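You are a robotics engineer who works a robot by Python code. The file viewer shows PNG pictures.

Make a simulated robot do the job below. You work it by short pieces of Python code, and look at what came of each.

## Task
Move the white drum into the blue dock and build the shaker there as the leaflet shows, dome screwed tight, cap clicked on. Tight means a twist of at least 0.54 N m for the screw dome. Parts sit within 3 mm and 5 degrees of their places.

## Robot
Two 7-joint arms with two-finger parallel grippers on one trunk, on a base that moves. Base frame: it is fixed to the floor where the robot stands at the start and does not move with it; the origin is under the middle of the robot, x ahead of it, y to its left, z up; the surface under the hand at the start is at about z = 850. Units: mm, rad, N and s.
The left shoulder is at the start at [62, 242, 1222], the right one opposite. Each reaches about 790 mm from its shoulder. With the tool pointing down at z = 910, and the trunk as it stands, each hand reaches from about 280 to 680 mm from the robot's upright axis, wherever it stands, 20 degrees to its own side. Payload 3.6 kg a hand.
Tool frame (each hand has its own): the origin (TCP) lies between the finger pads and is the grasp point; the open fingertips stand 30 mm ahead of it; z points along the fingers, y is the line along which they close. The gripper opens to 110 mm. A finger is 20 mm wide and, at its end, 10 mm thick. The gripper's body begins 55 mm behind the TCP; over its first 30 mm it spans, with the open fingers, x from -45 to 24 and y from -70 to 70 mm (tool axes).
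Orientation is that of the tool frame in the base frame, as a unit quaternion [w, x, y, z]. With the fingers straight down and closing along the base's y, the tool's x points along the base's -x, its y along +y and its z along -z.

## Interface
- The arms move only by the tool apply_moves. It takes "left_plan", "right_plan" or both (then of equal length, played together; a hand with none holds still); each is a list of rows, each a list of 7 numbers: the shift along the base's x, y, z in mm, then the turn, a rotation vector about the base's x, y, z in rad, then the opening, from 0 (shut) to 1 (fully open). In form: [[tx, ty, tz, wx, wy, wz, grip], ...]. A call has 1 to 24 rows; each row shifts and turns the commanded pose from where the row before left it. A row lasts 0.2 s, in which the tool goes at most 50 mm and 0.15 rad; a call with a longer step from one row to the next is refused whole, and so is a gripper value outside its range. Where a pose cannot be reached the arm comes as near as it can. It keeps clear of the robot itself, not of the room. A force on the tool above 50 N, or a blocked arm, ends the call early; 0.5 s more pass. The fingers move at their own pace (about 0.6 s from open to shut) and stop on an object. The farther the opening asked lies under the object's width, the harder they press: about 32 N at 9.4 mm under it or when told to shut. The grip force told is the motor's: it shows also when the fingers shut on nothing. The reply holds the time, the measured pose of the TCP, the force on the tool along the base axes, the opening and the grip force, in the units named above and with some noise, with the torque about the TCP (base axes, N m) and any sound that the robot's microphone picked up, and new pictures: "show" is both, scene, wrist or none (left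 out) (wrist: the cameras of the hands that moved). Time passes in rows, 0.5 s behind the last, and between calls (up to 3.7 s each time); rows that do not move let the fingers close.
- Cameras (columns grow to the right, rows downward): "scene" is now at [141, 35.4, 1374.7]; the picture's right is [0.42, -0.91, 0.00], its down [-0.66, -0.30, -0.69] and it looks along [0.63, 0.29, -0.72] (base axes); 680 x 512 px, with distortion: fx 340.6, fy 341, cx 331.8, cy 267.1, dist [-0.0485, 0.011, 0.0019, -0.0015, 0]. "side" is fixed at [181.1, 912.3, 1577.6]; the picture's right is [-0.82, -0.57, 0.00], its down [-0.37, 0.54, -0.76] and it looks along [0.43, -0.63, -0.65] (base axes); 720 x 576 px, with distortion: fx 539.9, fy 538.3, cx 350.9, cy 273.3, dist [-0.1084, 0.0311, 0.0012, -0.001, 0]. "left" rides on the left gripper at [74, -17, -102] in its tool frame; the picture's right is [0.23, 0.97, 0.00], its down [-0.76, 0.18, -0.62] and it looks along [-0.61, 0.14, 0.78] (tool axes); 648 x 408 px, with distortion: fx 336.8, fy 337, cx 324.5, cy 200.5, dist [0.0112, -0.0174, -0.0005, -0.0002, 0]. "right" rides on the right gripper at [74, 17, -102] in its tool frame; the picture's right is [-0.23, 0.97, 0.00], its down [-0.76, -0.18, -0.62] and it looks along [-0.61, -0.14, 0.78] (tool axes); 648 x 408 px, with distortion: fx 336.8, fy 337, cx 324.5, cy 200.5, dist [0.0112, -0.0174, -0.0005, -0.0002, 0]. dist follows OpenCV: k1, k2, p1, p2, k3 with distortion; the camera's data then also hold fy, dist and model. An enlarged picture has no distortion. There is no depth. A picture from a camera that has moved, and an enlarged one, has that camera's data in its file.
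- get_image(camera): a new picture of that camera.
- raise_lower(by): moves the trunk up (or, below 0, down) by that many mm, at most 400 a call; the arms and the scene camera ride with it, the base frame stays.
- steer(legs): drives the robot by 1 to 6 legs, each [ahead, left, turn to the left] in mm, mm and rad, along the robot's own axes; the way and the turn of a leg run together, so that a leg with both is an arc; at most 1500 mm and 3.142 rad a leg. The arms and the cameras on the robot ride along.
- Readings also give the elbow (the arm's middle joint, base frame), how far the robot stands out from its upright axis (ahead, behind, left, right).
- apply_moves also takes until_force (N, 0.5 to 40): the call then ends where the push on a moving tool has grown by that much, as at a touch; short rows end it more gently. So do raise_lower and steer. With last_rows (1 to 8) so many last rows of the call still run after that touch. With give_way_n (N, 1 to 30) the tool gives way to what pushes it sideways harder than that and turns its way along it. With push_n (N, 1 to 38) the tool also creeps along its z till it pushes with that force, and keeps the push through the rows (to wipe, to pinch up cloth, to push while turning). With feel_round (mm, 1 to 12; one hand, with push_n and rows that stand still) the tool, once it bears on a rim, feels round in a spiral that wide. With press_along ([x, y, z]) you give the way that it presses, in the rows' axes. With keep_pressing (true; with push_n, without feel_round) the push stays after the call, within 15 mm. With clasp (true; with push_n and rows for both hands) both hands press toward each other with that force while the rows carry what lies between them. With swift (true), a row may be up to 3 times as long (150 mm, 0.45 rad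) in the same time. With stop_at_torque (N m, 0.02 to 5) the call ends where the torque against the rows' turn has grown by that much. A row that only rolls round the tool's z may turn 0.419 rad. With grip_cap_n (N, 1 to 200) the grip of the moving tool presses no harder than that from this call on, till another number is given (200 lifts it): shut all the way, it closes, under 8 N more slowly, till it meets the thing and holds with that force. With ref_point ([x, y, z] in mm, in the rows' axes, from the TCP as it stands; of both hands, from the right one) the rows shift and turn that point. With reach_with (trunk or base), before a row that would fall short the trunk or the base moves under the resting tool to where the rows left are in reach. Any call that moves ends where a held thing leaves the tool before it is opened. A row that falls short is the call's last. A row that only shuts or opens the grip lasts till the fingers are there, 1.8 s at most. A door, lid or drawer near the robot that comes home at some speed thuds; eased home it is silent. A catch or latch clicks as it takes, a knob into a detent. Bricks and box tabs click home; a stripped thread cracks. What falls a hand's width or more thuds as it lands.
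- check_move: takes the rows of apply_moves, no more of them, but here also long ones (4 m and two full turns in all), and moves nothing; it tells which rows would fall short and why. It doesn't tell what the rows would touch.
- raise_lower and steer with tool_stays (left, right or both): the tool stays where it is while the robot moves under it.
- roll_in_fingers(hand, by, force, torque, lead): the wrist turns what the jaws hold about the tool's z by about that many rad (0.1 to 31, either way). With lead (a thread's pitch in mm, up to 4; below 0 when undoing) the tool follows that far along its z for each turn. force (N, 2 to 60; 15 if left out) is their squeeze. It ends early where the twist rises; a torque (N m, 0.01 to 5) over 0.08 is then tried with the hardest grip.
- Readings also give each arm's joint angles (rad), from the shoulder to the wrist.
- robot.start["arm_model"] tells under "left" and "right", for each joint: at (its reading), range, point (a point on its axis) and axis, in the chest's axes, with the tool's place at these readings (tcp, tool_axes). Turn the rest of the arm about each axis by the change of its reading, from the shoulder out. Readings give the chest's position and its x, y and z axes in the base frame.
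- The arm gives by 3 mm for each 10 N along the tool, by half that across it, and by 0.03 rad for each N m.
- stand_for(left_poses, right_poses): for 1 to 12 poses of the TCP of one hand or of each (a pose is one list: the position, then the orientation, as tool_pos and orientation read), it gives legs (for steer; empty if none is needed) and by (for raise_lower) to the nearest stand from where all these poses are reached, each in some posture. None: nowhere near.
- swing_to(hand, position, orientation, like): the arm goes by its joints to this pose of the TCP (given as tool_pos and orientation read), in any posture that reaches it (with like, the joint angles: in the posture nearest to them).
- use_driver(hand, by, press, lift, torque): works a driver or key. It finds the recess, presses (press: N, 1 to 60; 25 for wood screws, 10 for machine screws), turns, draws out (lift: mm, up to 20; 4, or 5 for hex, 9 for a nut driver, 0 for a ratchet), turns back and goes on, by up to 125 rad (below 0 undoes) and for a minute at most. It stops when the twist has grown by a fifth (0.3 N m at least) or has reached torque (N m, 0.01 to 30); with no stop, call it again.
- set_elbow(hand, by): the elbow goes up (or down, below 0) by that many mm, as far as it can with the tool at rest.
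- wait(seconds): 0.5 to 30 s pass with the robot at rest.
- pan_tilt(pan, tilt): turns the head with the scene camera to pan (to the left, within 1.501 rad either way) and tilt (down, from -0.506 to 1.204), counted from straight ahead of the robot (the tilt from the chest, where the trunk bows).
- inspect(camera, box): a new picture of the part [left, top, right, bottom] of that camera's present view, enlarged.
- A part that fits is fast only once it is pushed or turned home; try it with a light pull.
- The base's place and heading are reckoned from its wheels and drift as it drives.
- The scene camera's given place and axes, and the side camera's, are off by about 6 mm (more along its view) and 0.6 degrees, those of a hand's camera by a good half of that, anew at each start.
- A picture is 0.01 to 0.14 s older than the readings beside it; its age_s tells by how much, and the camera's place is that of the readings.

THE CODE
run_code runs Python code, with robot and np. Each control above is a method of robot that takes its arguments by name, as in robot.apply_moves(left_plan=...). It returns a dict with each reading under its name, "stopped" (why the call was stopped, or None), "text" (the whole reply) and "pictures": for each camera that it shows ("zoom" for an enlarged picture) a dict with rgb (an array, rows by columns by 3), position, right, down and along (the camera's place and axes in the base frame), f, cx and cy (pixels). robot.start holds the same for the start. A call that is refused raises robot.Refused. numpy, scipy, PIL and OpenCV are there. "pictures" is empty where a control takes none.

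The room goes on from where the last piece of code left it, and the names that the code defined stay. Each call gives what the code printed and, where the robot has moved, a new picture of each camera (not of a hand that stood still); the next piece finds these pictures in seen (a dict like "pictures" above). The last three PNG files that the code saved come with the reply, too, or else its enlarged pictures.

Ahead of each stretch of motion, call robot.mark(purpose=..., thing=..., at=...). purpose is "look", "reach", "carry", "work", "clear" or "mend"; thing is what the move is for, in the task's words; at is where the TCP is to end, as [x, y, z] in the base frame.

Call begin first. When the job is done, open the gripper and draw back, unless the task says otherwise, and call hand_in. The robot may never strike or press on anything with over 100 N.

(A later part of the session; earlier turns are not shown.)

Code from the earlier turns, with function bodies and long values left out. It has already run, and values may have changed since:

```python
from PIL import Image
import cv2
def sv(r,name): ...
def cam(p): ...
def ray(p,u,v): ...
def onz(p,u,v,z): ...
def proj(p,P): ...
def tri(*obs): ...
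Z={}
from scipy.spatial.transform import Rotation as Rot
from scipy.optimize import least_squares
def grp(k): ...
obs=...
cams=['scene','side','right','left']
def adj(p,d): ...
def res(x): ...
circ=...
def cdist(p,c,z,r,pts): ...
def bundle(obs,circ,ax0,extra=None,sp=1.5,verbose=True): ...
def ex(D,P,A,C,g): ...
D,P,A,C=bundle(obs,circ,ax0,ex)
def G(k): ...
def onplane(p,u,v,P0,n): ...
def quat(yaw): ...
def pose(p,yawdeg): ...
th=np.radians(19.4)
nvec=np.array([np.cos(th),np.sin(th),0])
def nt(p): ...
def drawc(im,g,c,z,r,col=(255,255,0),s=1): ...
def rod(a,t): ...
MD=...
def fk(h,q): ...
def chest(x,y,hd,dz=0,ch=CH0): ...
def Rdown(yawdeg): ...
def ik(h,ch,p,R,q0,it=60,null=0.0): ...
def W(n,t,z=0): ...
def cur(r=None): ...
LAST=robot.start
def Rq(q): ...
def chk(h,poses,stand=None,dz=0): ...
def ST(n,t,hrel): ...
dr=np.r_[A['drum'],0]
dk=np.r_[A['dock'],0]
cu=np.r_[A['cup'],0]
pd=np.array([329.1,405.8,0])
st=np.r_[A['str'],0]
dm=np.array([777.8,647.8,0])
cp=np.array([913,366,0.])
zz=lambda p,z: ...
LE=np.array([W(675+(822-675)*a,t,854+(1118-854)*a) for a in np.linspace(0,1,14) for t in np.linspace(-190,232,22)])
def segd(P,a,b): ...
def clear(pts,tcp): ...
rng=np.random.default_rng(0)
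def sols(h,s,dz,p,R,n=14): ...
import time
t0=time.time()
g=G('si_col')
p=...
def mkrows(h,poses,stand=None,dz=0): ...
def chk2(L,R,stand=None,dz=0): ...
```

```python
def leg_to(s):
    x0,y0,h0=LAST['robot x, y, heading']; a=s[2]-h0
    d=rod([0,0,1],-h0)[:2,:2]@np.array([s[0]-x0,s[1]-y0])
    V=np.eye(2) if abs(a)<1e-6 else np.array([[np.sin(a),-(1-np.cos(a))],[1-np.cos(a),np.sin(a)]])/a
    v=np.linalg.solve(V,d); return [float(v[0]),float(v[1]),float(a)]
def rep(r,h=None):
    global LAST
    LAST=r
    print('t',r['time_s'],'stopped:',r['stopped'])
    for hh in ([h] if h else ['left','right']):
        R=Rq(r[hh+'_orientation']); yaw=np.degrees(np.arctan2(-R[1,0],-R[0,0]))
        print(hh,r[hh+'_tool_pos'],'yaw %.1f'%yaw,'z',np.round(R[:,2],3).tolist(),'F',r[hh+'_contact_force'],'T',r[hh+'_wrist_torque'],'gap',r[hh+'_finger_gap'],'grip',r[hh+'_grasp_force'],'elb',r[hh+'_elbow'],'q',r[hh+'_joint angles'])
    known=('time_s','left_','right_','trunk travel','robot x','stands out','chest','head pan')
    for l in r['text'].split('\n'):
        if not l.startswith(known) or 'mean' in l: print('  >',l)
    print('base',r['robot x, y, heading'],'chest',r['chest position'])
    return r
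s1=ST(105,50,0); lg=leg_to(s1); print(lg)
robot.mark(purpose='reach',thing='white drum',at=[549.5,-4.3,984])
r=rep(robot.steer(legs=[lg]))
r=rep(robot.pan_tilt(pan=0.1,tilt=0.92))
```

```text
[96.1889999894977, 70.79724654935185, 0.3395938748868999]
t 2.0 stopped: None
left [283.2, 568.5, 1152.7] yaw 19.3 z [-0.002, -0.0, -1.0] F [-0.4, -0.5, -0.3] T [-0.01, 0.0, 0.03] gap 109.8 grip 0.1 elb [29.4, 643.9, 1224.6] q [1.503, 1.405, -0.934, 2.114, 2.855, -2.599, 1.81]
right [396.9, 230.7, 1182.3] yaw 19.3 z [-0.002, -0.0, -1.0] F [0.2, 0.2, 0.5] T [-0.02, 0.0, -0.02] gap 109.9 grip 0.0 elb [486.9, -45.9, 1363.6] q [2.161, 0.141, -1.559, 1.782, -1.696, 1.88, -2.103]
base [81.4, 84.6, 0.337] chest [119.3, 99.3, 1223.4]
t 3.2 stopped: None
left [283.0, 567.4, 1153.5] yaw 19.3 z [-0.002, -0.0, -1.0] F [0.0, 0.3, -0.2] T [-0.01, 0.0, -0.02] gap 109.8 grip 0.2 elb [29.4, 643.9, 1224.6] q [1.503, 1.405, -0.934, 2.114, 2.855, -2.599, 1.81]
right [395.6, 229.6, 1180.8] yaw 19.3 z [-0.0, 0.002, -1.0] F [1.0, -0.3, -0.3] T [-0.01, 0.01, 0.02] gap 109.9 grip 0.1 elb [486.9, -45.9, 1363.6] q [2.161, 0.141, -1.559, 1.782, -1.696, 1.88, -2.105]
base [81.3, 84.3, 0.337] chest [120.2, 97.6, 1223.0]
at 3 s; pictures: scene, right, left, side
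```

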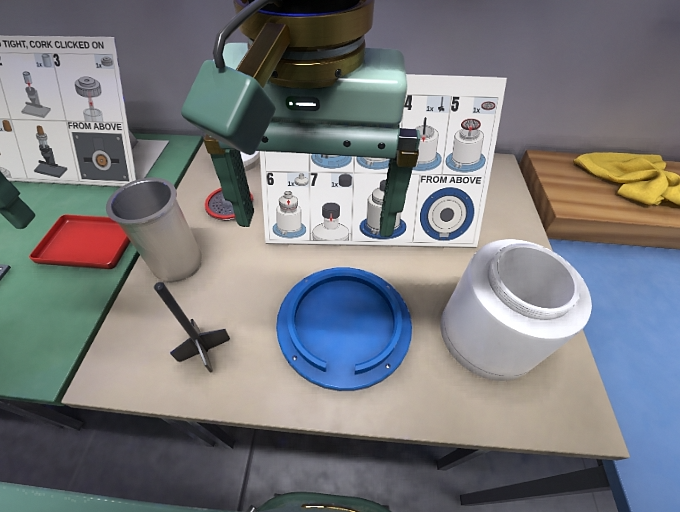

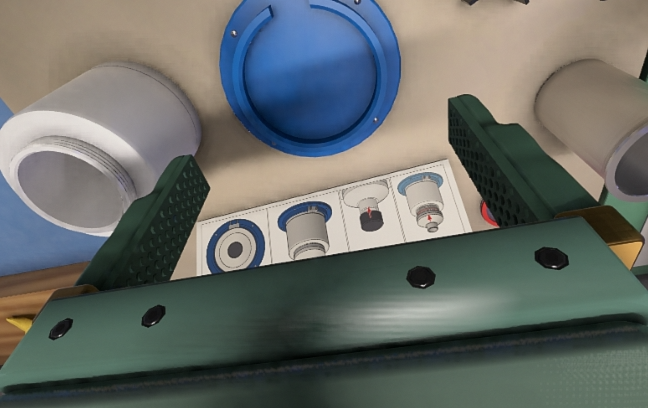

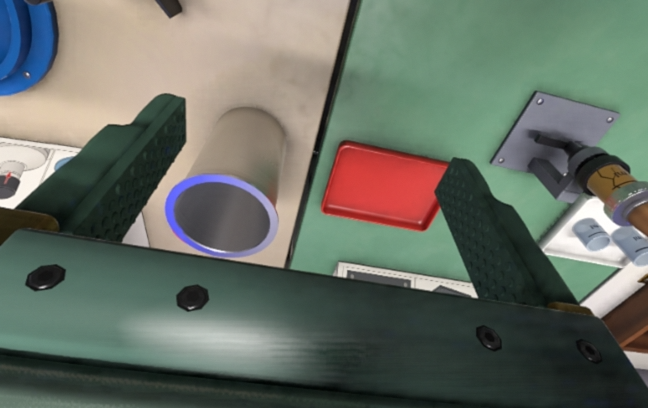

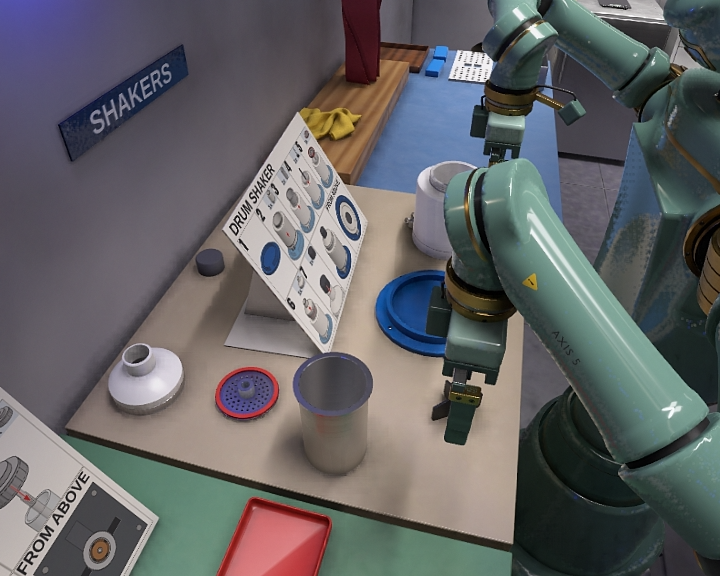

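```python
STAND={k:0 for k in Z}; stand=1
def zoom(key,camera,box,fn=None):
    p=robot.inspect(camera=camera,box=box)['pictures']['zoom']; Z[key]=p; STAND[key]=stand
    if fn: Image.fromarray(p['rgb']).save(fn)
    return p
zoom('sc_dock1','scene',[265,258,425,398],'a.png')
zoom('sc_drum1','scene',[430,228,610,388],'b.png')
zoom('r_dock1','right',[200,0,420,165],'c.png');
```

```text
at 3 s; pictures: a.png, b.png, c.png
```

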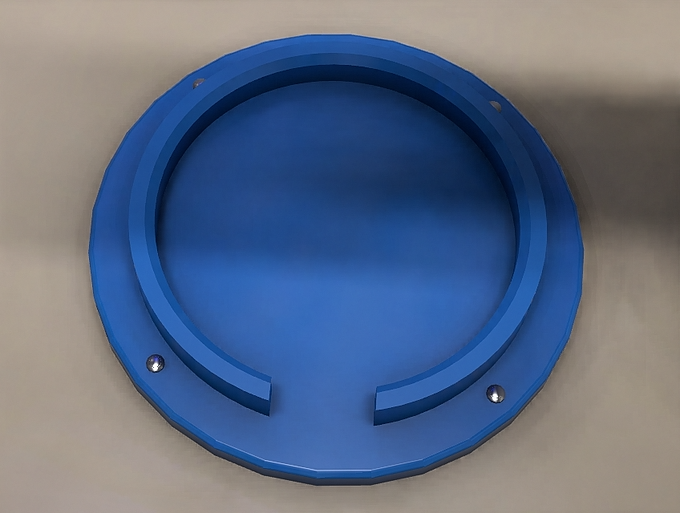

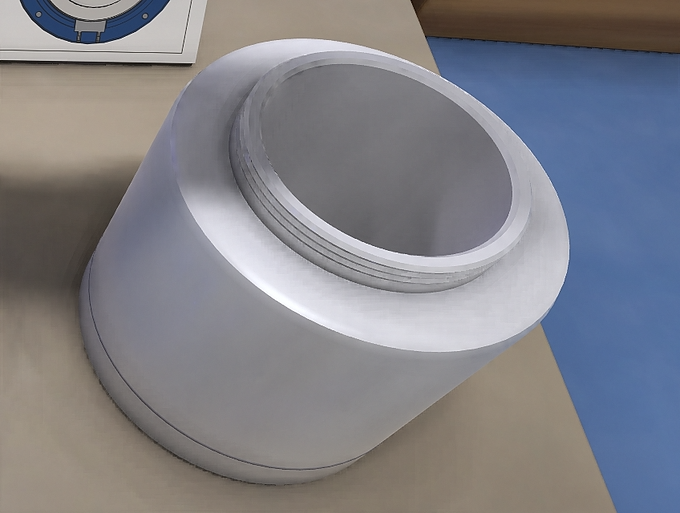

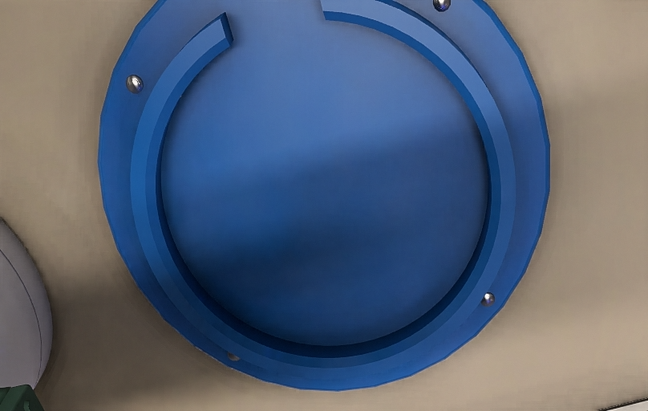

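```python
zoom('r_drum1','right',[0,55,215,240],'d.png')
zoom('l_cup1','left',[140,100,320,270],'e.png')
zoom('sc_cup1','scene',[90,170,260,380],'f.png');
```

```text
at 3 s; pictures: d.png, e.png, f.png
```

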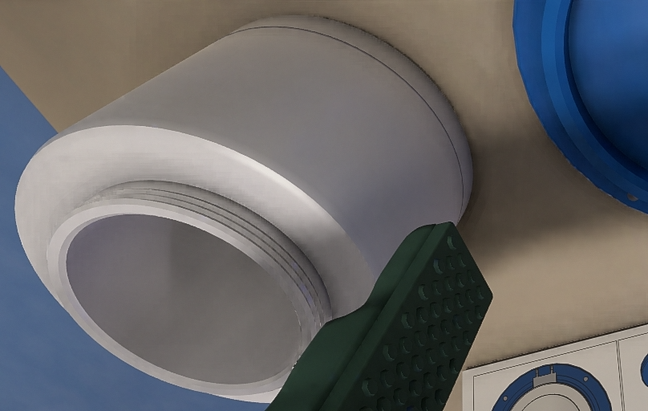

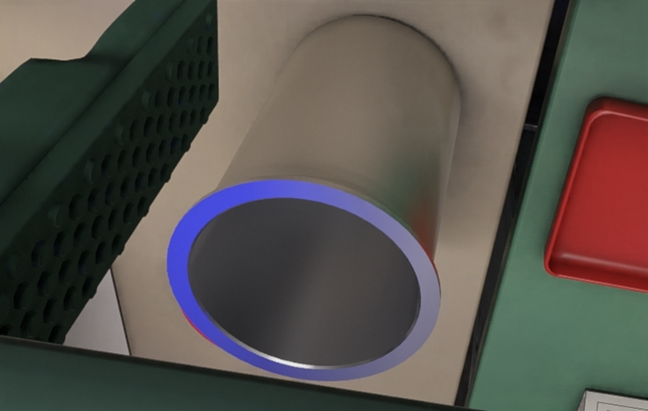

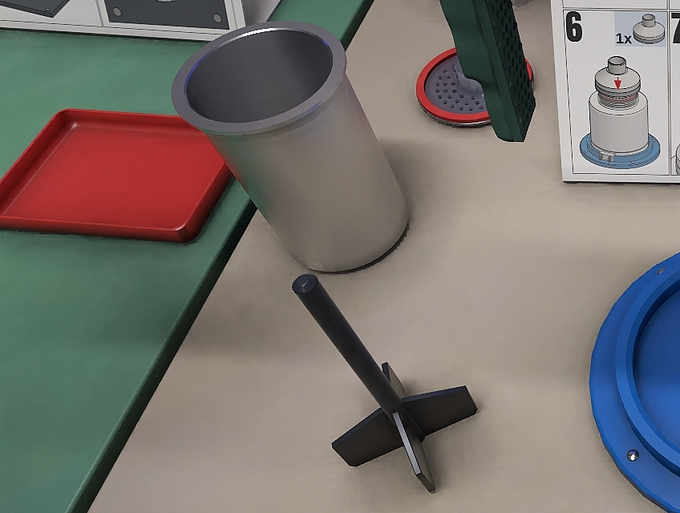

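```python
from scipy.ndimage import map_coordinates, gaussian_filter
def adj2(k,D,O,N=None):
    p=Z[k]; q={a:p[a] for a in p if a!='rgb'}; c=grp(k); d=D[c]
    M=np.array([p['right'],p['down'],p['along']]).T
    pos=np.array(p['position'])+M@d[:3]; M=M@Rot.from_rotvec(d[3:]).as_matrix()
    if N is not None and k in N: pos=pos+N[k]
    s=STAND[k]
    if c!='side' and s>0:
        o=O[s]; Rz=rod([0,0,1],o[2]); c0=np.array([450.,200,0])
        pos=Rz@(pos-c0)+c0+[o[0],o[1],0]; M=Rz@M
    q['position']=pos; q['right'],q['down'],q['along']=M.T
    return q
def w2o(P,s=None):
    s=stand if s is None else s
    if s==0: return np.array(P,float)
    o=O[s]; c0=np.array([450.,200,0]); return rod([0,0,1],-o[2])@(np.array(P,float)-c0-[o[0],o[1],0])+c0
def o2w(P,s=None):
    s=stand if s is None else s
    if s==0: return np.array(P,float)
    o=O[s]; c0=np.array([450.,200,0]); return rod([0,0,1],o[2])@(np.array(P,float)-c0)+c0+[o[0],o[1],0]
def cdist(p,c,z,r,pts):
    pts=np.array(pts,float)
    if 'dist' in p: P=np.array([onz(p,u,v,z) for u,v in pts])
    else:
        d=np.outer((pts[:,0]-p['cx'])/p['f'],p['right'])+np.outer((pts[:,1]-p['cy'])/p['f'],p['down'])+p['along']
        P=p['position']+d*((z-p['position'][2])/d[:,2])[:,None]
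    d=P[:,:2]-c; d/=np.linalg.norm(d,axis=1)[:,None]
    Q=np.c_[c+d*r,np.full(len(d),z)]; t=np.c_[-d[:,1],d[:,0],np.zeros(len(d))]
    a=proj(p,Q); T=proj(p,Q+0.5*t)-a; T/=np.linalg.norm(T,axis=1)[:,None]
    return T[:,0]*(pts[:,1]-a[:,1])-T[:,1]*(pts[:,0]-a[:,0])
def snap(k,g,c,z,r,pts,w=3.5):
    im=gaussian_filter(Z[k]['rgb'].astype(float),(1,1,0)); out=[]
    for u,v in pts:
        P=onz(g,u,v,z); d=P[:2]-c; t=np.array([-d[1],d[0],0])/np.linalg.norm(d)
        a,b=proj(g,[P,P+t*.5]); T=(b-a)/np.linalg.norm(b-a); Nn=np.array([-T[1],T[0]])
        s=np.arange(-w-1,w+1.01,0.25); prof=0
        for j in (-2,-1,0,1,2):
            xy=np.array([u,v])+np.outer(s,Nn)+j*T
            prof=prof+np.stack([map_coordinates(im[...,ch],[xy[:,1],xy[:,0]],order=1,mode='nearest') for ch in range(3)],1)
        gr=np.linalg.norm(prof[8:]-prof[:-8],axis=1); i=gr.argmax()
        out.append(tuple(np.array([u,v])+s[i+4]*Nn) if 0<i<len(gr)-1 else (u,v))
    return out
sig={'scene':(5,0.007),'side':(5,0.007),'right':(2.5,0.004),'left':(2.5,0.004)}
O={}; D={c:np.zeros(6) for c in cams}; N={}
def bundle2(obs,circ,extra=None,sp=1.2,verbose=False,show=True):
    global D,O,P,A,C,N
    used=sorted({k for n in obs for k,_,_ in obs[n]}|{k for n in circ for k in circ[n][3]})
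    for s in {STAND[k] for k in used}-{0}: O.setdefault(s,np.zeros(3))
    var=[('D',c,D[c]) for c in cams]+[('O',s,O[s]) for s in O]
    var+=[('N',k,N.get(k,np.zeros(3))) for k in used if grp(k)!='side']
    var+=[('P',n,P[n] if n in P else tri(*[(adj2(k,D,O),u,v) for k,u,v in obs[n]])[0]) for n in obs]
    var+=[('A',a,np.array(A[a],float)) for a in sorted({circ[n][0] for n in circ})]
    var+=[('C',n,np.array(C[n] if n in C else circ[n][1:3],float)) for n in circ]
    x0=np.concatenate([v[2] for v in var])
    def un(x):
        V={t:{} for t in 'DONPAC'}; i=0
        for t,n,v in var: V[t][n]=x[i:i+len(v)]; i+=len(v)
        return V
    def res(x,lab=None):
        V=un(x); r=[]
        for c in cams: r+=[V['D'][c][:3]/sig[c][0],V['D'][c][3:]/sig[c][1]]
        for s in V['O']: r+=[V['O'][s]/[8,8,0.012]]
        for k in V['N']: r+=[V['N'][k]/0.4]
        g={k:adj2(k,V['D'],V['O'],V['N']) for k in used}
        for n in obs:
            for k,u,v in obs[n]:
                e=(proj(g[k],V['P'][n])[0]-[u,v]); r+=[e/sp]
                if lab is not None: lab.append((n,k,np.round(e,1)))
        for n in circ:
            for k,pts in circ[n][3].items():
                e=cdist(g[k],V['A'][circ[n][0]],V['C'][n][0],V['C'][n][1],pts); r+=[e/sp]
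                if lab is not None: lab.append((n,k,np.round(e,1)))
        if extra: r+=[np.array(extra(V))]
        return np.concatenate(r)
    s=least_squares(res,x0,x_scale='jac',loss='soft_l1',max_nfev=25)
    V=un(s.x); D=V['D']; O=V['O']; N=V['N']; P.update(V['P']); A.update(V['A']); C.update(V['C'])
    if show:
        for c in cams: print(c,np.round(D[c][:3],1),np.round(np.degrees(D[c][3:]),2))
        for k in O: print('odo',k,O[k][:2].round(1),np.degrees(O[k][2]).round(2))
        for t in 'PAC': print('; '.join('%s %s'%(n,np.round(V[t][n],1)) for n in V[t]))
    lab=[];res(s.x,lab)
    for l in lab:
        if verbose or np.abs(l[2]).max()>3: print(*l)
def G(k): return adj2(k,D,O,N)
for n in ('gRout_top','gLout_top'): obs.pop(n)
obs['A']+=[('sc_dock1',496,394),('r_dock1',135,83)]
obs['B']+=[('sc_dock1',155,363),('r_dock1',442,3),('sc_cup1',633,455)]
obs['C']+=[('r_dock1',488,298)]
obs['pad']+=[('sc_cup1',305,283)]
obs['leafBL']+=[('sc_cup1',563,181)]
obs['gRout_bot']+=[('sc_dock1',374,425),('r_dock1',226,12)]
obs['gLout_bot']=[('sc_dock',252,410),('sc_dock1',269,416)]
circ['dr_in'][3].update({'sc_drum1':[(262,115),(335,64),(430,88),(512,190),(440,257),(330,222)],'r_drum1':[(66,265),(130,214),(220,240),(288,305),(235,384),(130,352)]})
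circ['dr_sh'][3].update({'sc_drum1':[(172,130),(300,39),(569,245),(440,352),(300,316),(215,243),(520,337)],'r_drum1':[(15,200),(120,126),(250,160),(340,225),(50,290)]})
circ['dr_gr'][3].update({'sc_drum1':[(90,290),(130,385),(200,444),(290,470)],'r_drum1':[(270,27),(350,47),(430,110),(463,190)]})
circ['dk_ib'][3].update({'sc_dock1':[(160,230),(215,121),(330,81),(450,120),(517,230)],'r_dock1':[(162,175),(200,281),(330,345),(440,297),(487,200)]})
circ['cup_o'][3].update({'l_cup1':[(167,262),(280,179),(440,295),(330,380),(390,213)],'sc_cup1':[(172,95),(285,22),(346,60),(235,134)]})
circ['cup_i']=('cup',1012,44,{'l_cup1':[(188,265),(285,197),(420,290),(380,232)],'sc_cup1':[(187,92),(333,62),(235,122)],'si_cup':[(64,215),(284,210),(175,303)]})
def ex(V):
    P=V['P']; C=V['C']; return [(P['A'][2]-P['B'][2])/0.3,(P['A'][2]-P['C'][2])/0.3,(P['leafBL'][2]-852)/3,(C['cup_o'][0]-C['cup_i'][0])/0.3,(P['gRout_bot'][2]-C['dk_ib'][0])/0.3,(P['gLout_bot'][2]-C['dk_ib'][0])/0.3]
t0=time.time()
bundle2(obs,circ,ex,show=False)
for n in circ:
    if n!='dr_gr':
        for k in circ[n][3]: circ[n][3][k]=snap(k,G(k),A[circ[n][0]],*C[n],circ[n][3][k])
print('--');bundle2(obs,circ,ex); print(time.time()-t0)
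```

```text
dr_in r_drum1 [-0.   1.9 -0.9 -3.4 -1.1 -0.5]
dr_gr sc_drum [-0.3 -4.5 -0.8  0.4 -0. ]
dk_ib sc_dock [ 0.6  0.7 -0.3 -5.1  0.6]
dk_ib r_dock [-7.  -2.4  2.6  0.9 -2.2  0.3]
cup_o sc_cup [0.8 3.  1.  7. ]
--
scene [ 7.7  0.  -0.5] [-0.22  0.54  0.22]
side [-1.7  0.4  1.6] [ 0.07 -0.15  0.19]
right [ 2.1  1.6 -0.4] [-0.12  0.02  0.04]
left [-1.1 -0.8  5.3] [-0.14  0.19 -0.21]
odo 1 [0.8 1.4] 0.13
A [424.2 131.4 865.6]; B [377.  266.2 865.6]; C [511.2 313.9 865.6]; pad [ 331.9  405.9 1037.2]; boss [630.2 565.3 880.6]; dome [780.5 647.  932.2]; gRout_bot [391.2 172.4 864.7]; gRin_bot [402.  176.3 865. ]; leafBL [566.2 435.1 853.5]; gLout_bot [376.9 213.  864.7]
cup [453.7 563.7]; dock [468.4 222.3]; drum [551.4  -3.6]; str [630.  565.5]
dr_in [1018.7   47.7]; dr_sh [1000.6   78.5]; dr_gr [878.8  80.4]; dk_ib [864.7  80.8]; cup_o [1012.7   52.7]; str_o [863.1  51.5]; cup_i [1012.7   44.8]
dr_in sc_drum1 [ 3.9  0.3 -0.  -0.3  0.2 -0.2]
dr_in r_drum1 [-0.2  0.9 -0.1 -3.8 -0.1 -0.3]
dr_sh sc_drum1 [ 0.1  0.4 -0.6 -1.1 -0.5 -0.1  3.6]
dr_gr sc_drum [-0.7 -4.4 -0.5  0.9  0.6]
dk_ib sc_dock [ 0.3  0.5 -0.1 -6.4  1.1]
dk_ib r_dock [-5.  -1.8  2.6  0.8 -0.2 -0.6]
dk_ib sc_dock1 [-1.5  0.9  0.2 -1.   4.3]
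cup_o sc_cup [0.6 1.8 0.8 8.3]
26.856106996536255
at 3 s; pictures: none, as the robot has not moved
```

```python
from scipy.spatial.transform import Slerp
from scipy.interpolate import PchipInterpolator
g=G('si_lug'); c=A['drum']
for z in (866,868,870,872):
    e1=onz(g,250,302,z); e2=onz(g,334,223,z); m=(e1+e2)/2-np.r_[c,z]; d=e1-e2
    print(z,'mid ang %.1f r %.1f'%(np.degrees(np.arctan2(m[1],m[0])),np.linalg.norm(m)),'normal ang %.1f sep %.1f'%(np.degrees(np.arctan2(-d[0],d[1])),np.linalg.norm(d)))
def now(h,n=4):
    rs=[robot.get_image(camera='side') for i in range(n)]
    try:
        p=np.mean([r[h+'_tool_pos'] for r in rs],0); R=Rot.from_matrix([Rq(r[h+'_orientation']) for r in rs]).mean().as_matrix()
    except KeyError:
        p=np.array(LAST[h+'_tool_pos']); R=Rq(LAST[h+'_orientation'])
    return p,R
r=robot.get_image(camera='side'); print(r.keys())
CMD={}
GR={'left':1.0,'right':1.0}
def path(h,wps,vmax=42,wmax=0.135,n=None,smooth=True):
    """wps: list of (pos,R or None,grip or None) in the robot's own base frame -> rows"""
    p0,R0=CMD[h]; Ps=[p0]; Rs=[R0]; Gs=[GR[h]]
    for p,R,g in wps:
        Ps.append(np.array(p,float)); Rs.append(Rs[-1] if R is None else R); Gs.append(Gs[-1] if g is None else g)
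    Ps=np.array(Ps); rv=[Rot.from_matrix(Rs[i+1]@Rs[i].T).as_rotvec() for i in range(len(wps))]
    seg=np.array([max(np.linalg.norm(Ps[i+1]-Ps[i])/vmax,np.linalg.norm(rv[i])/wmax,0.05) for i in range(len(wps))])
    s=np.r_[0,np.cumsum(seg)]
    f=PchipInterpolator(s,Ps) if smooth and len(wps)>1 else (lambda x:np.array([np.interp(x,s,Ps[:,j]) for j in range(3)]).T)
    sl=Slerp(s,Rot.from_matrix(Rs))
    nn=n or max(2,int(np.ceil(s[-1]+1.0)))
    while True:
        w=np.ones(nn)
        if nn>=4: w[0]=w[-1]=0.45
        if nn>=8: w[1]=w[-2]=0.85
        u=np.r_[0,np.cumsum(w)]/w.sum()*s[-1]; u[-1]=s[-1]
        PP=f(u); RR=sl(np.clip(u,0,s[-1])); GG=np.interp(u,s,Gs)
        rows=[list(PP[i+1]-PP[i])+list((RR[i+1]*RR[i].inv()).as_rotvec())+[GG[i+1]] for i in range(nn)]
        a=np.array(rows)
        if n or (np.linalg.norm(a[:,:3],axis=1).max()<49.5 and np.linalg.norm(a[:,3:6],axis=1).max()<0.149): break
        nn+=1
    return [[float(x) for x in r] for r in rows],(Ps[-1],Rs[-1],Gs[-1])
def go(h,wps,check=True,vmax=42,wmax=0.135,n=None,smooth=True,extra=0,**kw):
    rows,end=path(h,wps,vmax,wmax,n,smooth)
    rows+=[[0,0,0,0,0,0,rows[-1][6]]]*extra
    if check and len(rows)<=24:
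        t=robot.check_move(**{h+'_plan':rows})['text']
        if 'every row' not in t: print('NOT RUN',t); return None
    for i in range(0,len(rows),24):
        r=robot.apply_moves(**{h+'_plan':rows[i:i+24]},**kw)
        if r['stopped']: break
    rep(r,h); GR[h]=end[2]
    CMD[h]=(end[0],end[1]) if not r['stopped'] else (np.array(r[h+'_tool_pos']),Rq(r[h+'_orientation']))
    return r
for h in ('left','right'): CMD[h]=now(h); print(CMD[h])
DR=w2o(np.r_[A['drum'],0]); print(DR)
robot.mark(purpose='reach',thing='white drum',at=[float(DR[0]),float(DR[1]),984])
r=go('right',[(zz(DR*0.75+CMD['right'][0]*0.25,1130),Rdown(-2),0.45),(zz(DR,1072),Rdown(-10),0.40)])
```

```text
866 mid ang -4.2 r 102.4 normal ang -0.3 sep 27.5
868 mid ang -2.8 r 100.9 normal ang -0.3 sep 27.4
870 mid ang -1.3 r 99.5 normal ang -0.3 sep 27.3
872 mid ang 0.2 r 98.1 normal ang -0.3 sep 27.2
dict_keys(['stopped', 'text', 'taken', 'pictures'])
(array([ 283. ,  567.4, 1153.5]), array([[-0.94, -0.33, -0.  ],
       [-0.33,  0.94, -0.  ],
       [ 0.  ,  0.  , -1.  ]]))
(array([ 395.6,  229.6, 1180.8]), array([[-0.94, -0.33, -0.  ],
       [-0.33,  0.94,  0.  ],
       [-0.  ,  0.  , -1.  ]]))
[550.15  -5.16   0.  ]
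t 5.5 stopped: None
right [551.4, -4.7, 1069.8] yaw -10.0 z [-0.007, -0.005, -1.0] F [1.0, -0.9, -0.8] T [0.01, 0.01, -0.01] gap 44.2 grip 0.2 elb [479.6, -283.2, 1283.3] q [2.037, 0.951, -1.859, 2.075, -1.948, 1.787, -2.103]
  > right joints allow a turn about the tool's z of: [5.585, -0.873]
base [81.3, 84.4, 0.337] chest [120.2, 97.6, 1223.0]
at 5 s; pictures: scene, right, side
```

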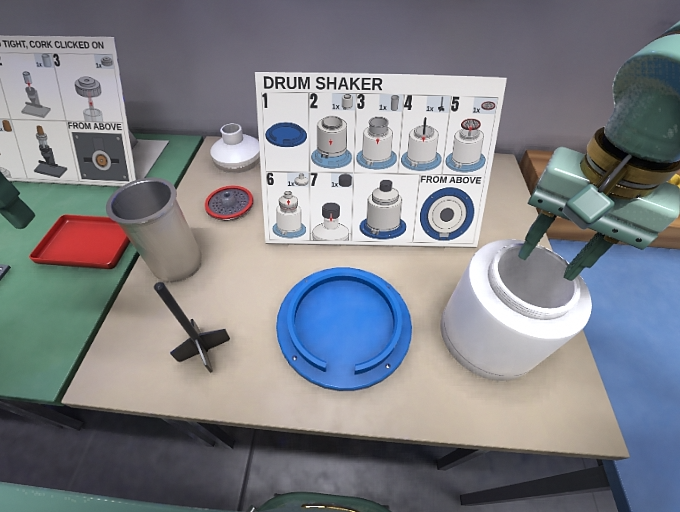

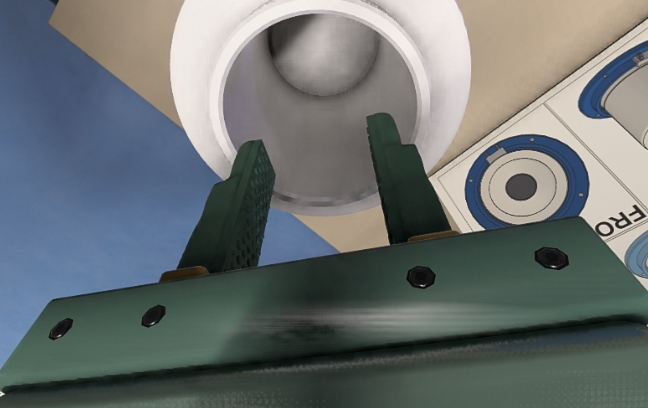

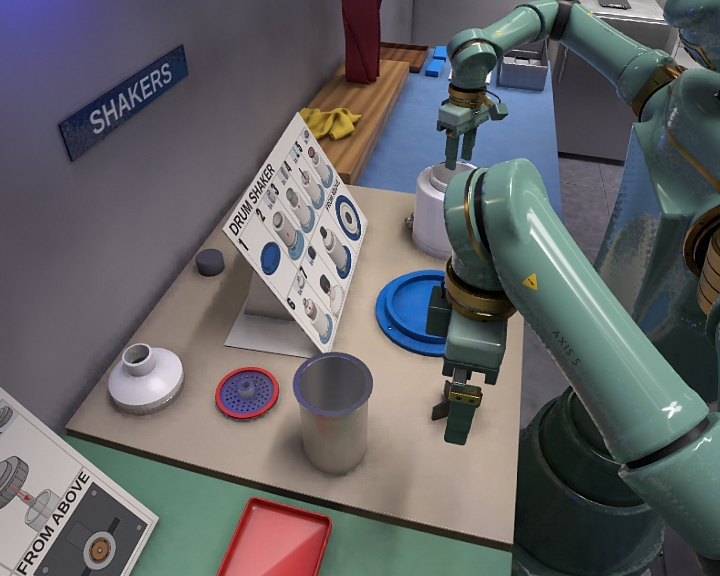

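```python
zoom('sc_leaf','scene',[395,90,505,175],'a.png')
zoom('r_drum2','right',[160,0,480,225])
def autoc(k,c,z,r,angs,w=5,g=None):
    g=g or G(k); a=np.radians(angs)
    pts=proj(g,np.c_[c[0]+r*np.cos(a),c[1]+r*np.sin(a),np.full(len(a),z)]); H,Wd=Z[k]['rgb'].shape[:2]
    pts=[p for p in pts if 6<p[0]<Wd-6 and 6<p[1]<H-6]
    out=snap(k,g,c,z,r,pts,w)
    return [o for o,p in zip(out,pts) if np.linalg.norm(np.array(o)-p)>0]
def overlay(k,circs=(),pts=(),fn='o.png',s=1.5,P3=()):
    im=cv2.resize(Z[k]['rgb'],None,fx=s,fy=s,interpolation=cv2.INTER_CUBIC); g=G(k)
    cols=[(255,255,0),(0,255,255),(255,0,255),(0,255,0),(255,128,0)]
    for i,(c,z,r) in enumerate(circs):
        a=np.linspace(0,2*np.pi,90); q=proj(g,np.c_[c[0]+r*np.cos(a),c[1]+r*np.sin(a),np.full_like(a,z)])
        for p in q: cv2.circle(im,(int(round((p[0]+.5)*s-.5)),int(round((p[1]+.5)*s-.5))),1,cols[i%5],-1)
    pts=list(pts)+([] if len(P3)==0 else list(proj(g,P3)))
    for p in pts: cv2.drawMarker(im,(int(round((p[0]+.5)*s-.5)),int(round((p[1]+.5)*s-.5))),(255,0,0),cv2.MARKER_CROSS,7,1)
    Image.fromarray(im).save(fn)
pts=autoc('r_drum2',A['drum'],*C['dr_in'],np.arange(0,360,15))
overlay('r_drum2',[(A['drum'],*C['dr_in']),(A['drum'],*C['dr_sh']),(A['drum'],865,47.7)],pts,'b.png')
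print(np.round(cdist(G('r_drum2'),A['drum'],*C['dr_in'],pts),1))
print([robot.get_image(camera='right')['pictures']['right']['position'] for i in range(5)])
```

```text
[ 0.2  0.5 -3.3 -3.   2.2  2.7  2.7  2.7  2.5  1.7  1.5 -1.3 -2.  -2.8
 -3.3 -3.  -3.  -2.   1.2 -1.5 -0.8]
[array([ 481.9,   26.2, 1173.1]), array([ 481.9,   26.2, 1173.1]), array([ 481.9,   26.2, 1173.1]), array([ 481.9,   26.2, 1173.1]), array([ 481.9,   26.2, 1173.1])]
at 5 s; pictures: a.png, b.png
```

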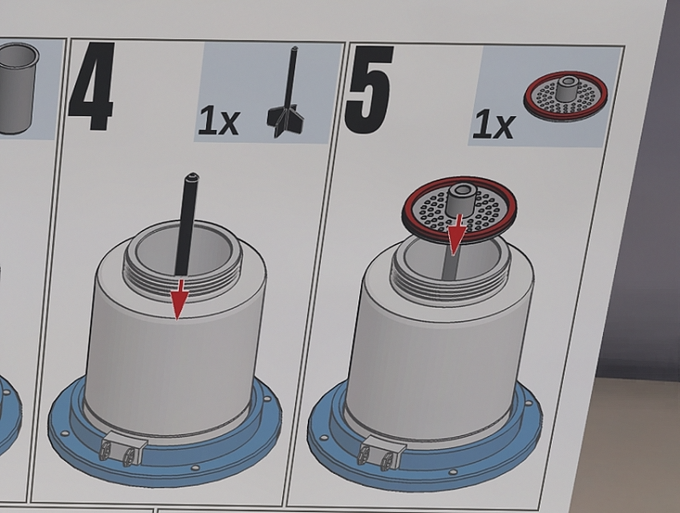

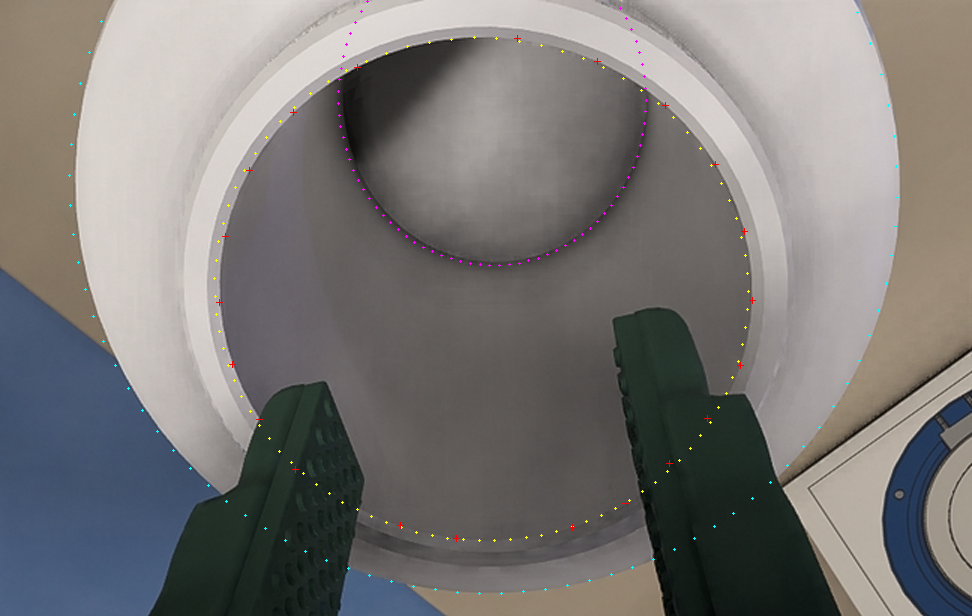

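```python
DR2=DR+np.array([-0.3,0.6,0])
r=go('right',[(zz(DR2,986),None,0.40)],vmax=30)
r=robot.apply_moves(right_plan=[[0,0,0,0,0,0,0.55],[0,0,0,0,0,0,0.75],[0,0,0,0,0,0,0.75]]); GR['right']=0.75
rep(r,'right');
```

```text
t 6.8 stopped: None
right [549.7, -4.8, 986.5] yaw -9.9 z [-0.005, -0.006, -1.0] F [-0.8, 0.5, 1.2] T [-0.02, -0.01, 0.02] gap 44.2 grip 0.0 elb [488.6, -280.0, 1243.2] q [1.843, 0.942, -1.915, 2.07, -2.068, 1.604, -1.997]
  > right joints allow a turn about the tool's z of: [5.585, -1.047]
base [81.3, 84.4, 0.337] chest [120.2, 97.5, 1223.0]
t 12.6 stopped: None
right [550.3, -5.8, 987.5] yaw -9.8 z [0.001, -0.008, -1.0] F [0.0, 1.2, 0.2] T [-0.28, -0.13, 0.01] gap 65.5 grip 0.1 elb [488.6, -280.0, 1243.2] q [1.845, 0.944, -1.916, 2.077, -2.075, 1.606, -1.991]
  > left_mean force: [-0.05, -0.03, 0.04]
  > right_mean force: [-0.41, 0.76, 0.43]
  > right joints allow a turn about the tool's z of: [5.585, -1.047]
base [81.3, 84.4, 0.337] chest [120.1, 97.6, 1223.0]
at 13 s; pictures: scene, right, side
```

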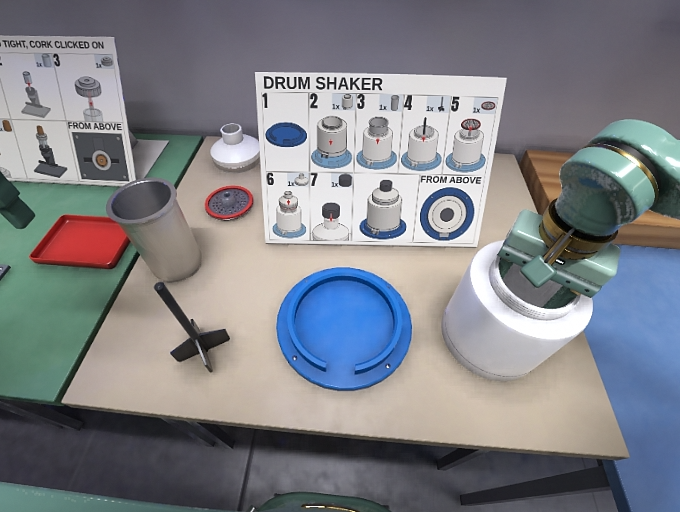

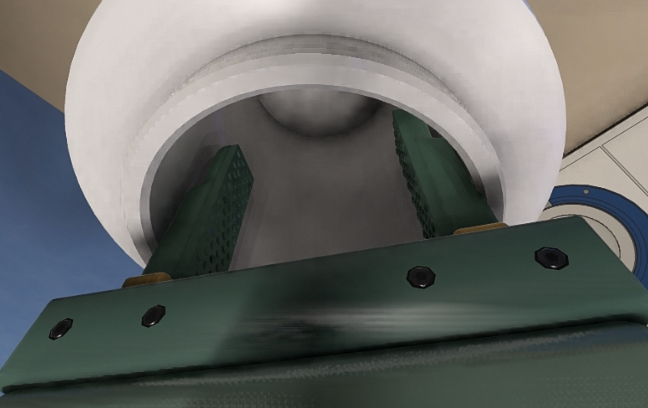

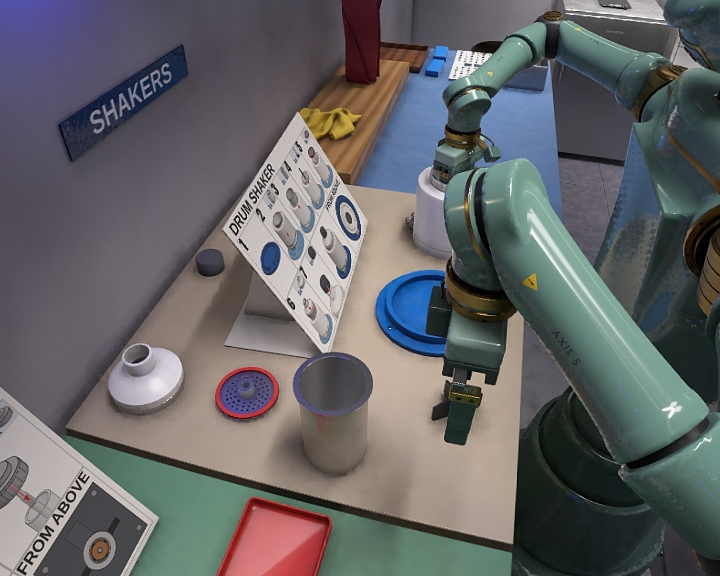

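```python
zoom('r_hold0','right',[120,0,530,258])
robot.mark(purpose='carry',thing='white drum',at=[467.5,221,998])
r=go('right',[(zz(DR2,1001),None,None)],n=3,extra=2)
zoom('r_hold1','right',[120,0,530,258])
Image.fromarray(np.vstack([Z['r_hold0']['rgb'],Z['r_hold1']['rgb']])).save('a.png')
```

```text
t 15.8 stopped: None
right [551.7, -4.7, 998.9] yaw -9.9 z [-0.004, -0.002, -1.0] F [-0.3, 0.0, -6.1] T [-0.01, 0.04, 0.02] gap 65.5 grip 0.1 elb [485.8, -280.3, 1250.3] q [1.871, 0.951, -1.901, 2.077, -2.049, 1.628, -2.014]
  > left_mean force: [-0.19, -0.25, -0.07]
  > right_mean force: [-0.25, -0.42, -5.23]
  > right joints allow a turn about the tool's z of: [5.585, -1.047]
base [81.3, 84.4, 0.337] chest [120.6, 97.3, 1223.0]
at 16 s; pictures: scene, right, side, a.png
```

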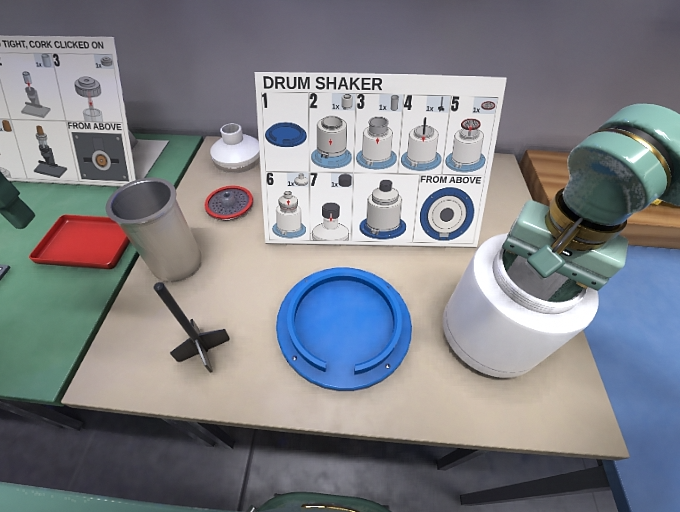

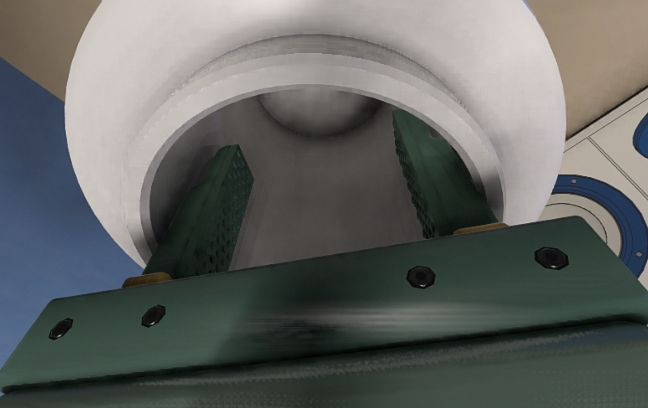

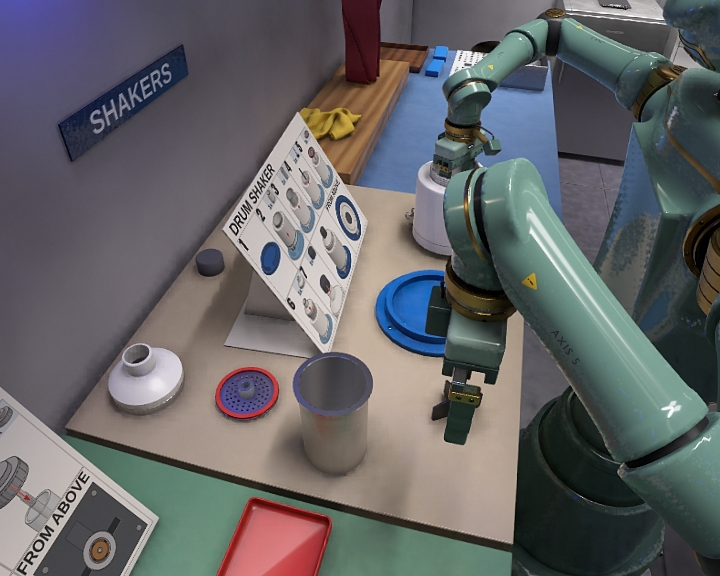

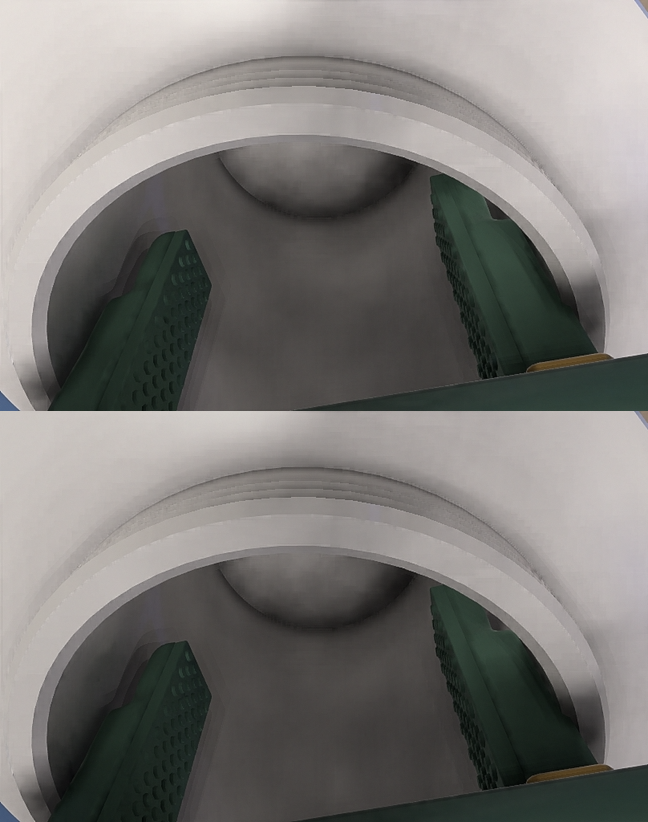

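```python
DK=w2o(np.r_[A['dock'],0]); print(DK)
r=go('right',[(zz(DR2*0.9+DK*0.1,1032),Rdown(-35),None),(zz(DR2*0.3+DK*0.7,1034),Rdown(-125),None),(zz(DK,1026),Rdown(-170.3),None)],wmax=0.14)
zoom('sc_dock2','scene',[265,270,425,410],'a.png')
zoom('r_hold2','right',[120,0,530,258],'b.png');
```

```text
[467.71 220.92   0.  ]
t 22.5 stopped: None
right [469.6, 221.3, 1025.5] yaw -170.5 z [-0.004, 0.002, -1.0] F [0.0, 0.4, -6.5] T [-0.01, 0.01, -0.01] gap 65.4 grip 0.1 elb [525.8, -63.7, 1191.1] q [1.581, 0.236, -1.475, 1.77, -2.339, 2.037, 1.016]
  > right joints allow a turn about the tool's z of: [2.269, -4.189]
base [81.3, 84.4, 0.337] chest [120.5, 97.9, 1223.0]
at 23 s; pictures: scene, right, side, a.png, b.png
```

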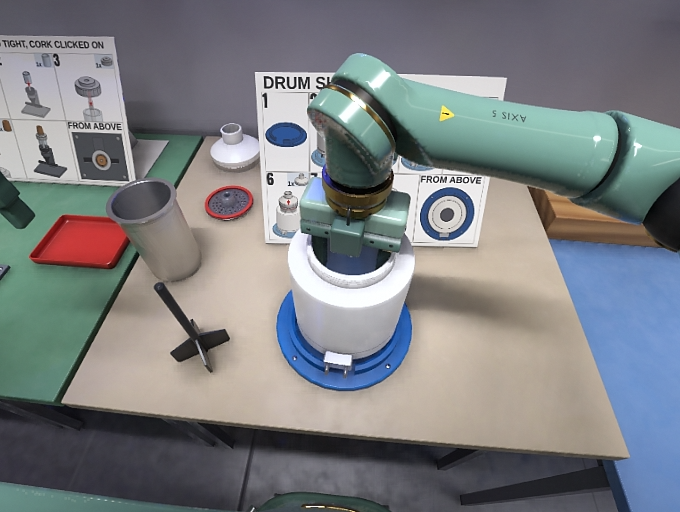

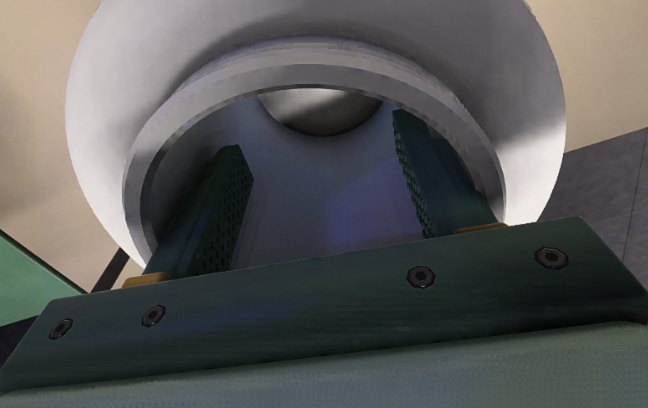

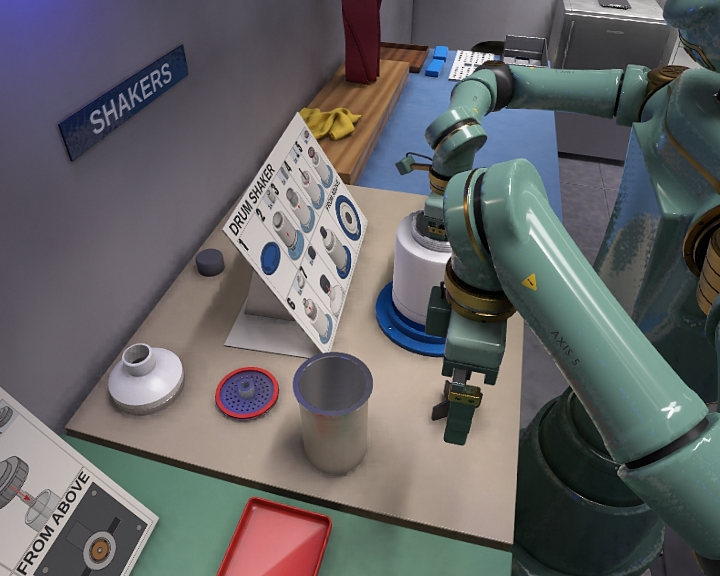

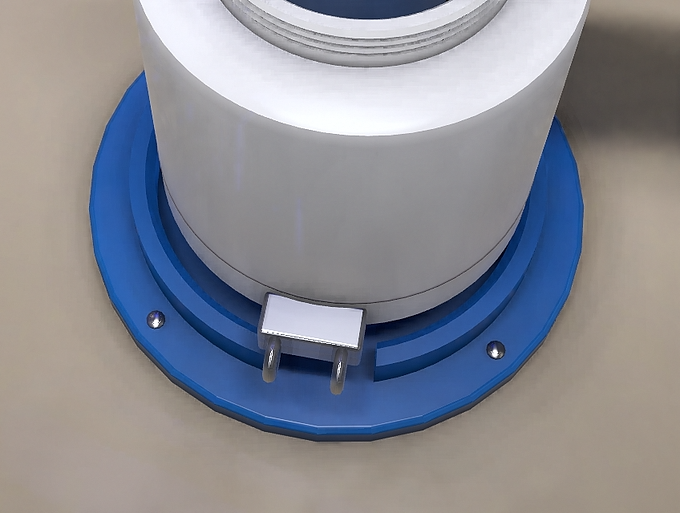

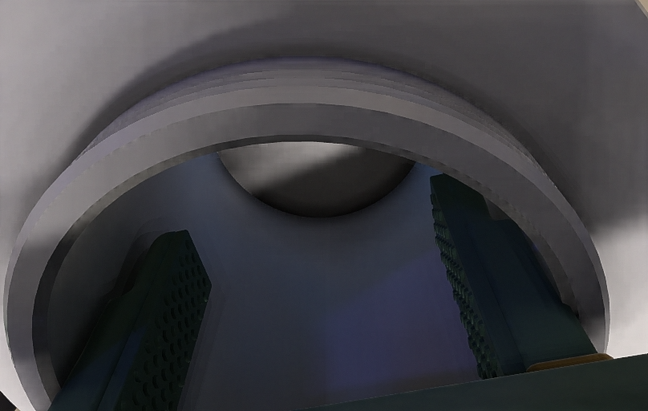

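```python
zoom('sc_lug2','scene',[305,335,375,390],'a.png')
zoom('si_dock2','side',[370,200,480,360],'b.png')
g=G('sc_dock2'); dzl=1025.5-987
print('screws',onz(g,496,350,865.6),P['A'],onz(g,156,319,865.6),P['B'])
gp=[(170,197),(205,246),(255,280),(380,301),(440,286),(490,251),(520,211)]
sh=[(160,42),(215,95),(290,127),(360,136),(450,122),(520,85),(570,30)]
sh=snap('sc_dock2',g,A['dock'],1000.6+dzl,78.5,sh)
for nm,pts,z,rr in [('groove',gp,878.8+dzl,80.4),('shoulder',sh,1000.6+dzl,78.5)]:
    s=least_squares(lambda x:cdist(g,x,z,rr,pts),A['dock']); print(nm,s.x-A['dock'],s.fun.round(1))
    s=least_squares(lambda x:cdist(g,x[:2],x[2],rr,pts),np.r_[A['dock'],z]); print(nm,s.x[:2]-A['dock'],s.x[2]-z,s.fun.round(1))
overlay('sc_dock2',[(A['dock'],878.8+dzl,80.4),(A['dock'],1000.6+dzl,78.5),(A['dock'],853.5+dzl,80)],gp+sh,'c.png')
```

```text
screws [424.4  131.51 865.6 ] [424.17 131.45 865.58] [377.14 266.22 865.6 ] [377.01 266.19 865.58]
groove [ 1.89 -1.26] [-0.3  0.4 -0.5 -0.4  1.3 -0.1 -0.8]
groove [ 2.63 -1.03] -2.088571305757455 [ 0.1  0.4 -0.7 -0.7  1.2  0.  -0.4]
shoulder [2.34 0.26] [-1.4 -0.3  0.2  0.9  1.9 -1.7 -0.8]
shoulder [5.15 1.02] -5.370551392735479 [ 0.  -0.1 -0.3  0.1  1.3 -1.6  0.6]
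at 25 s; pictures: a.png, b.png, c.png
```

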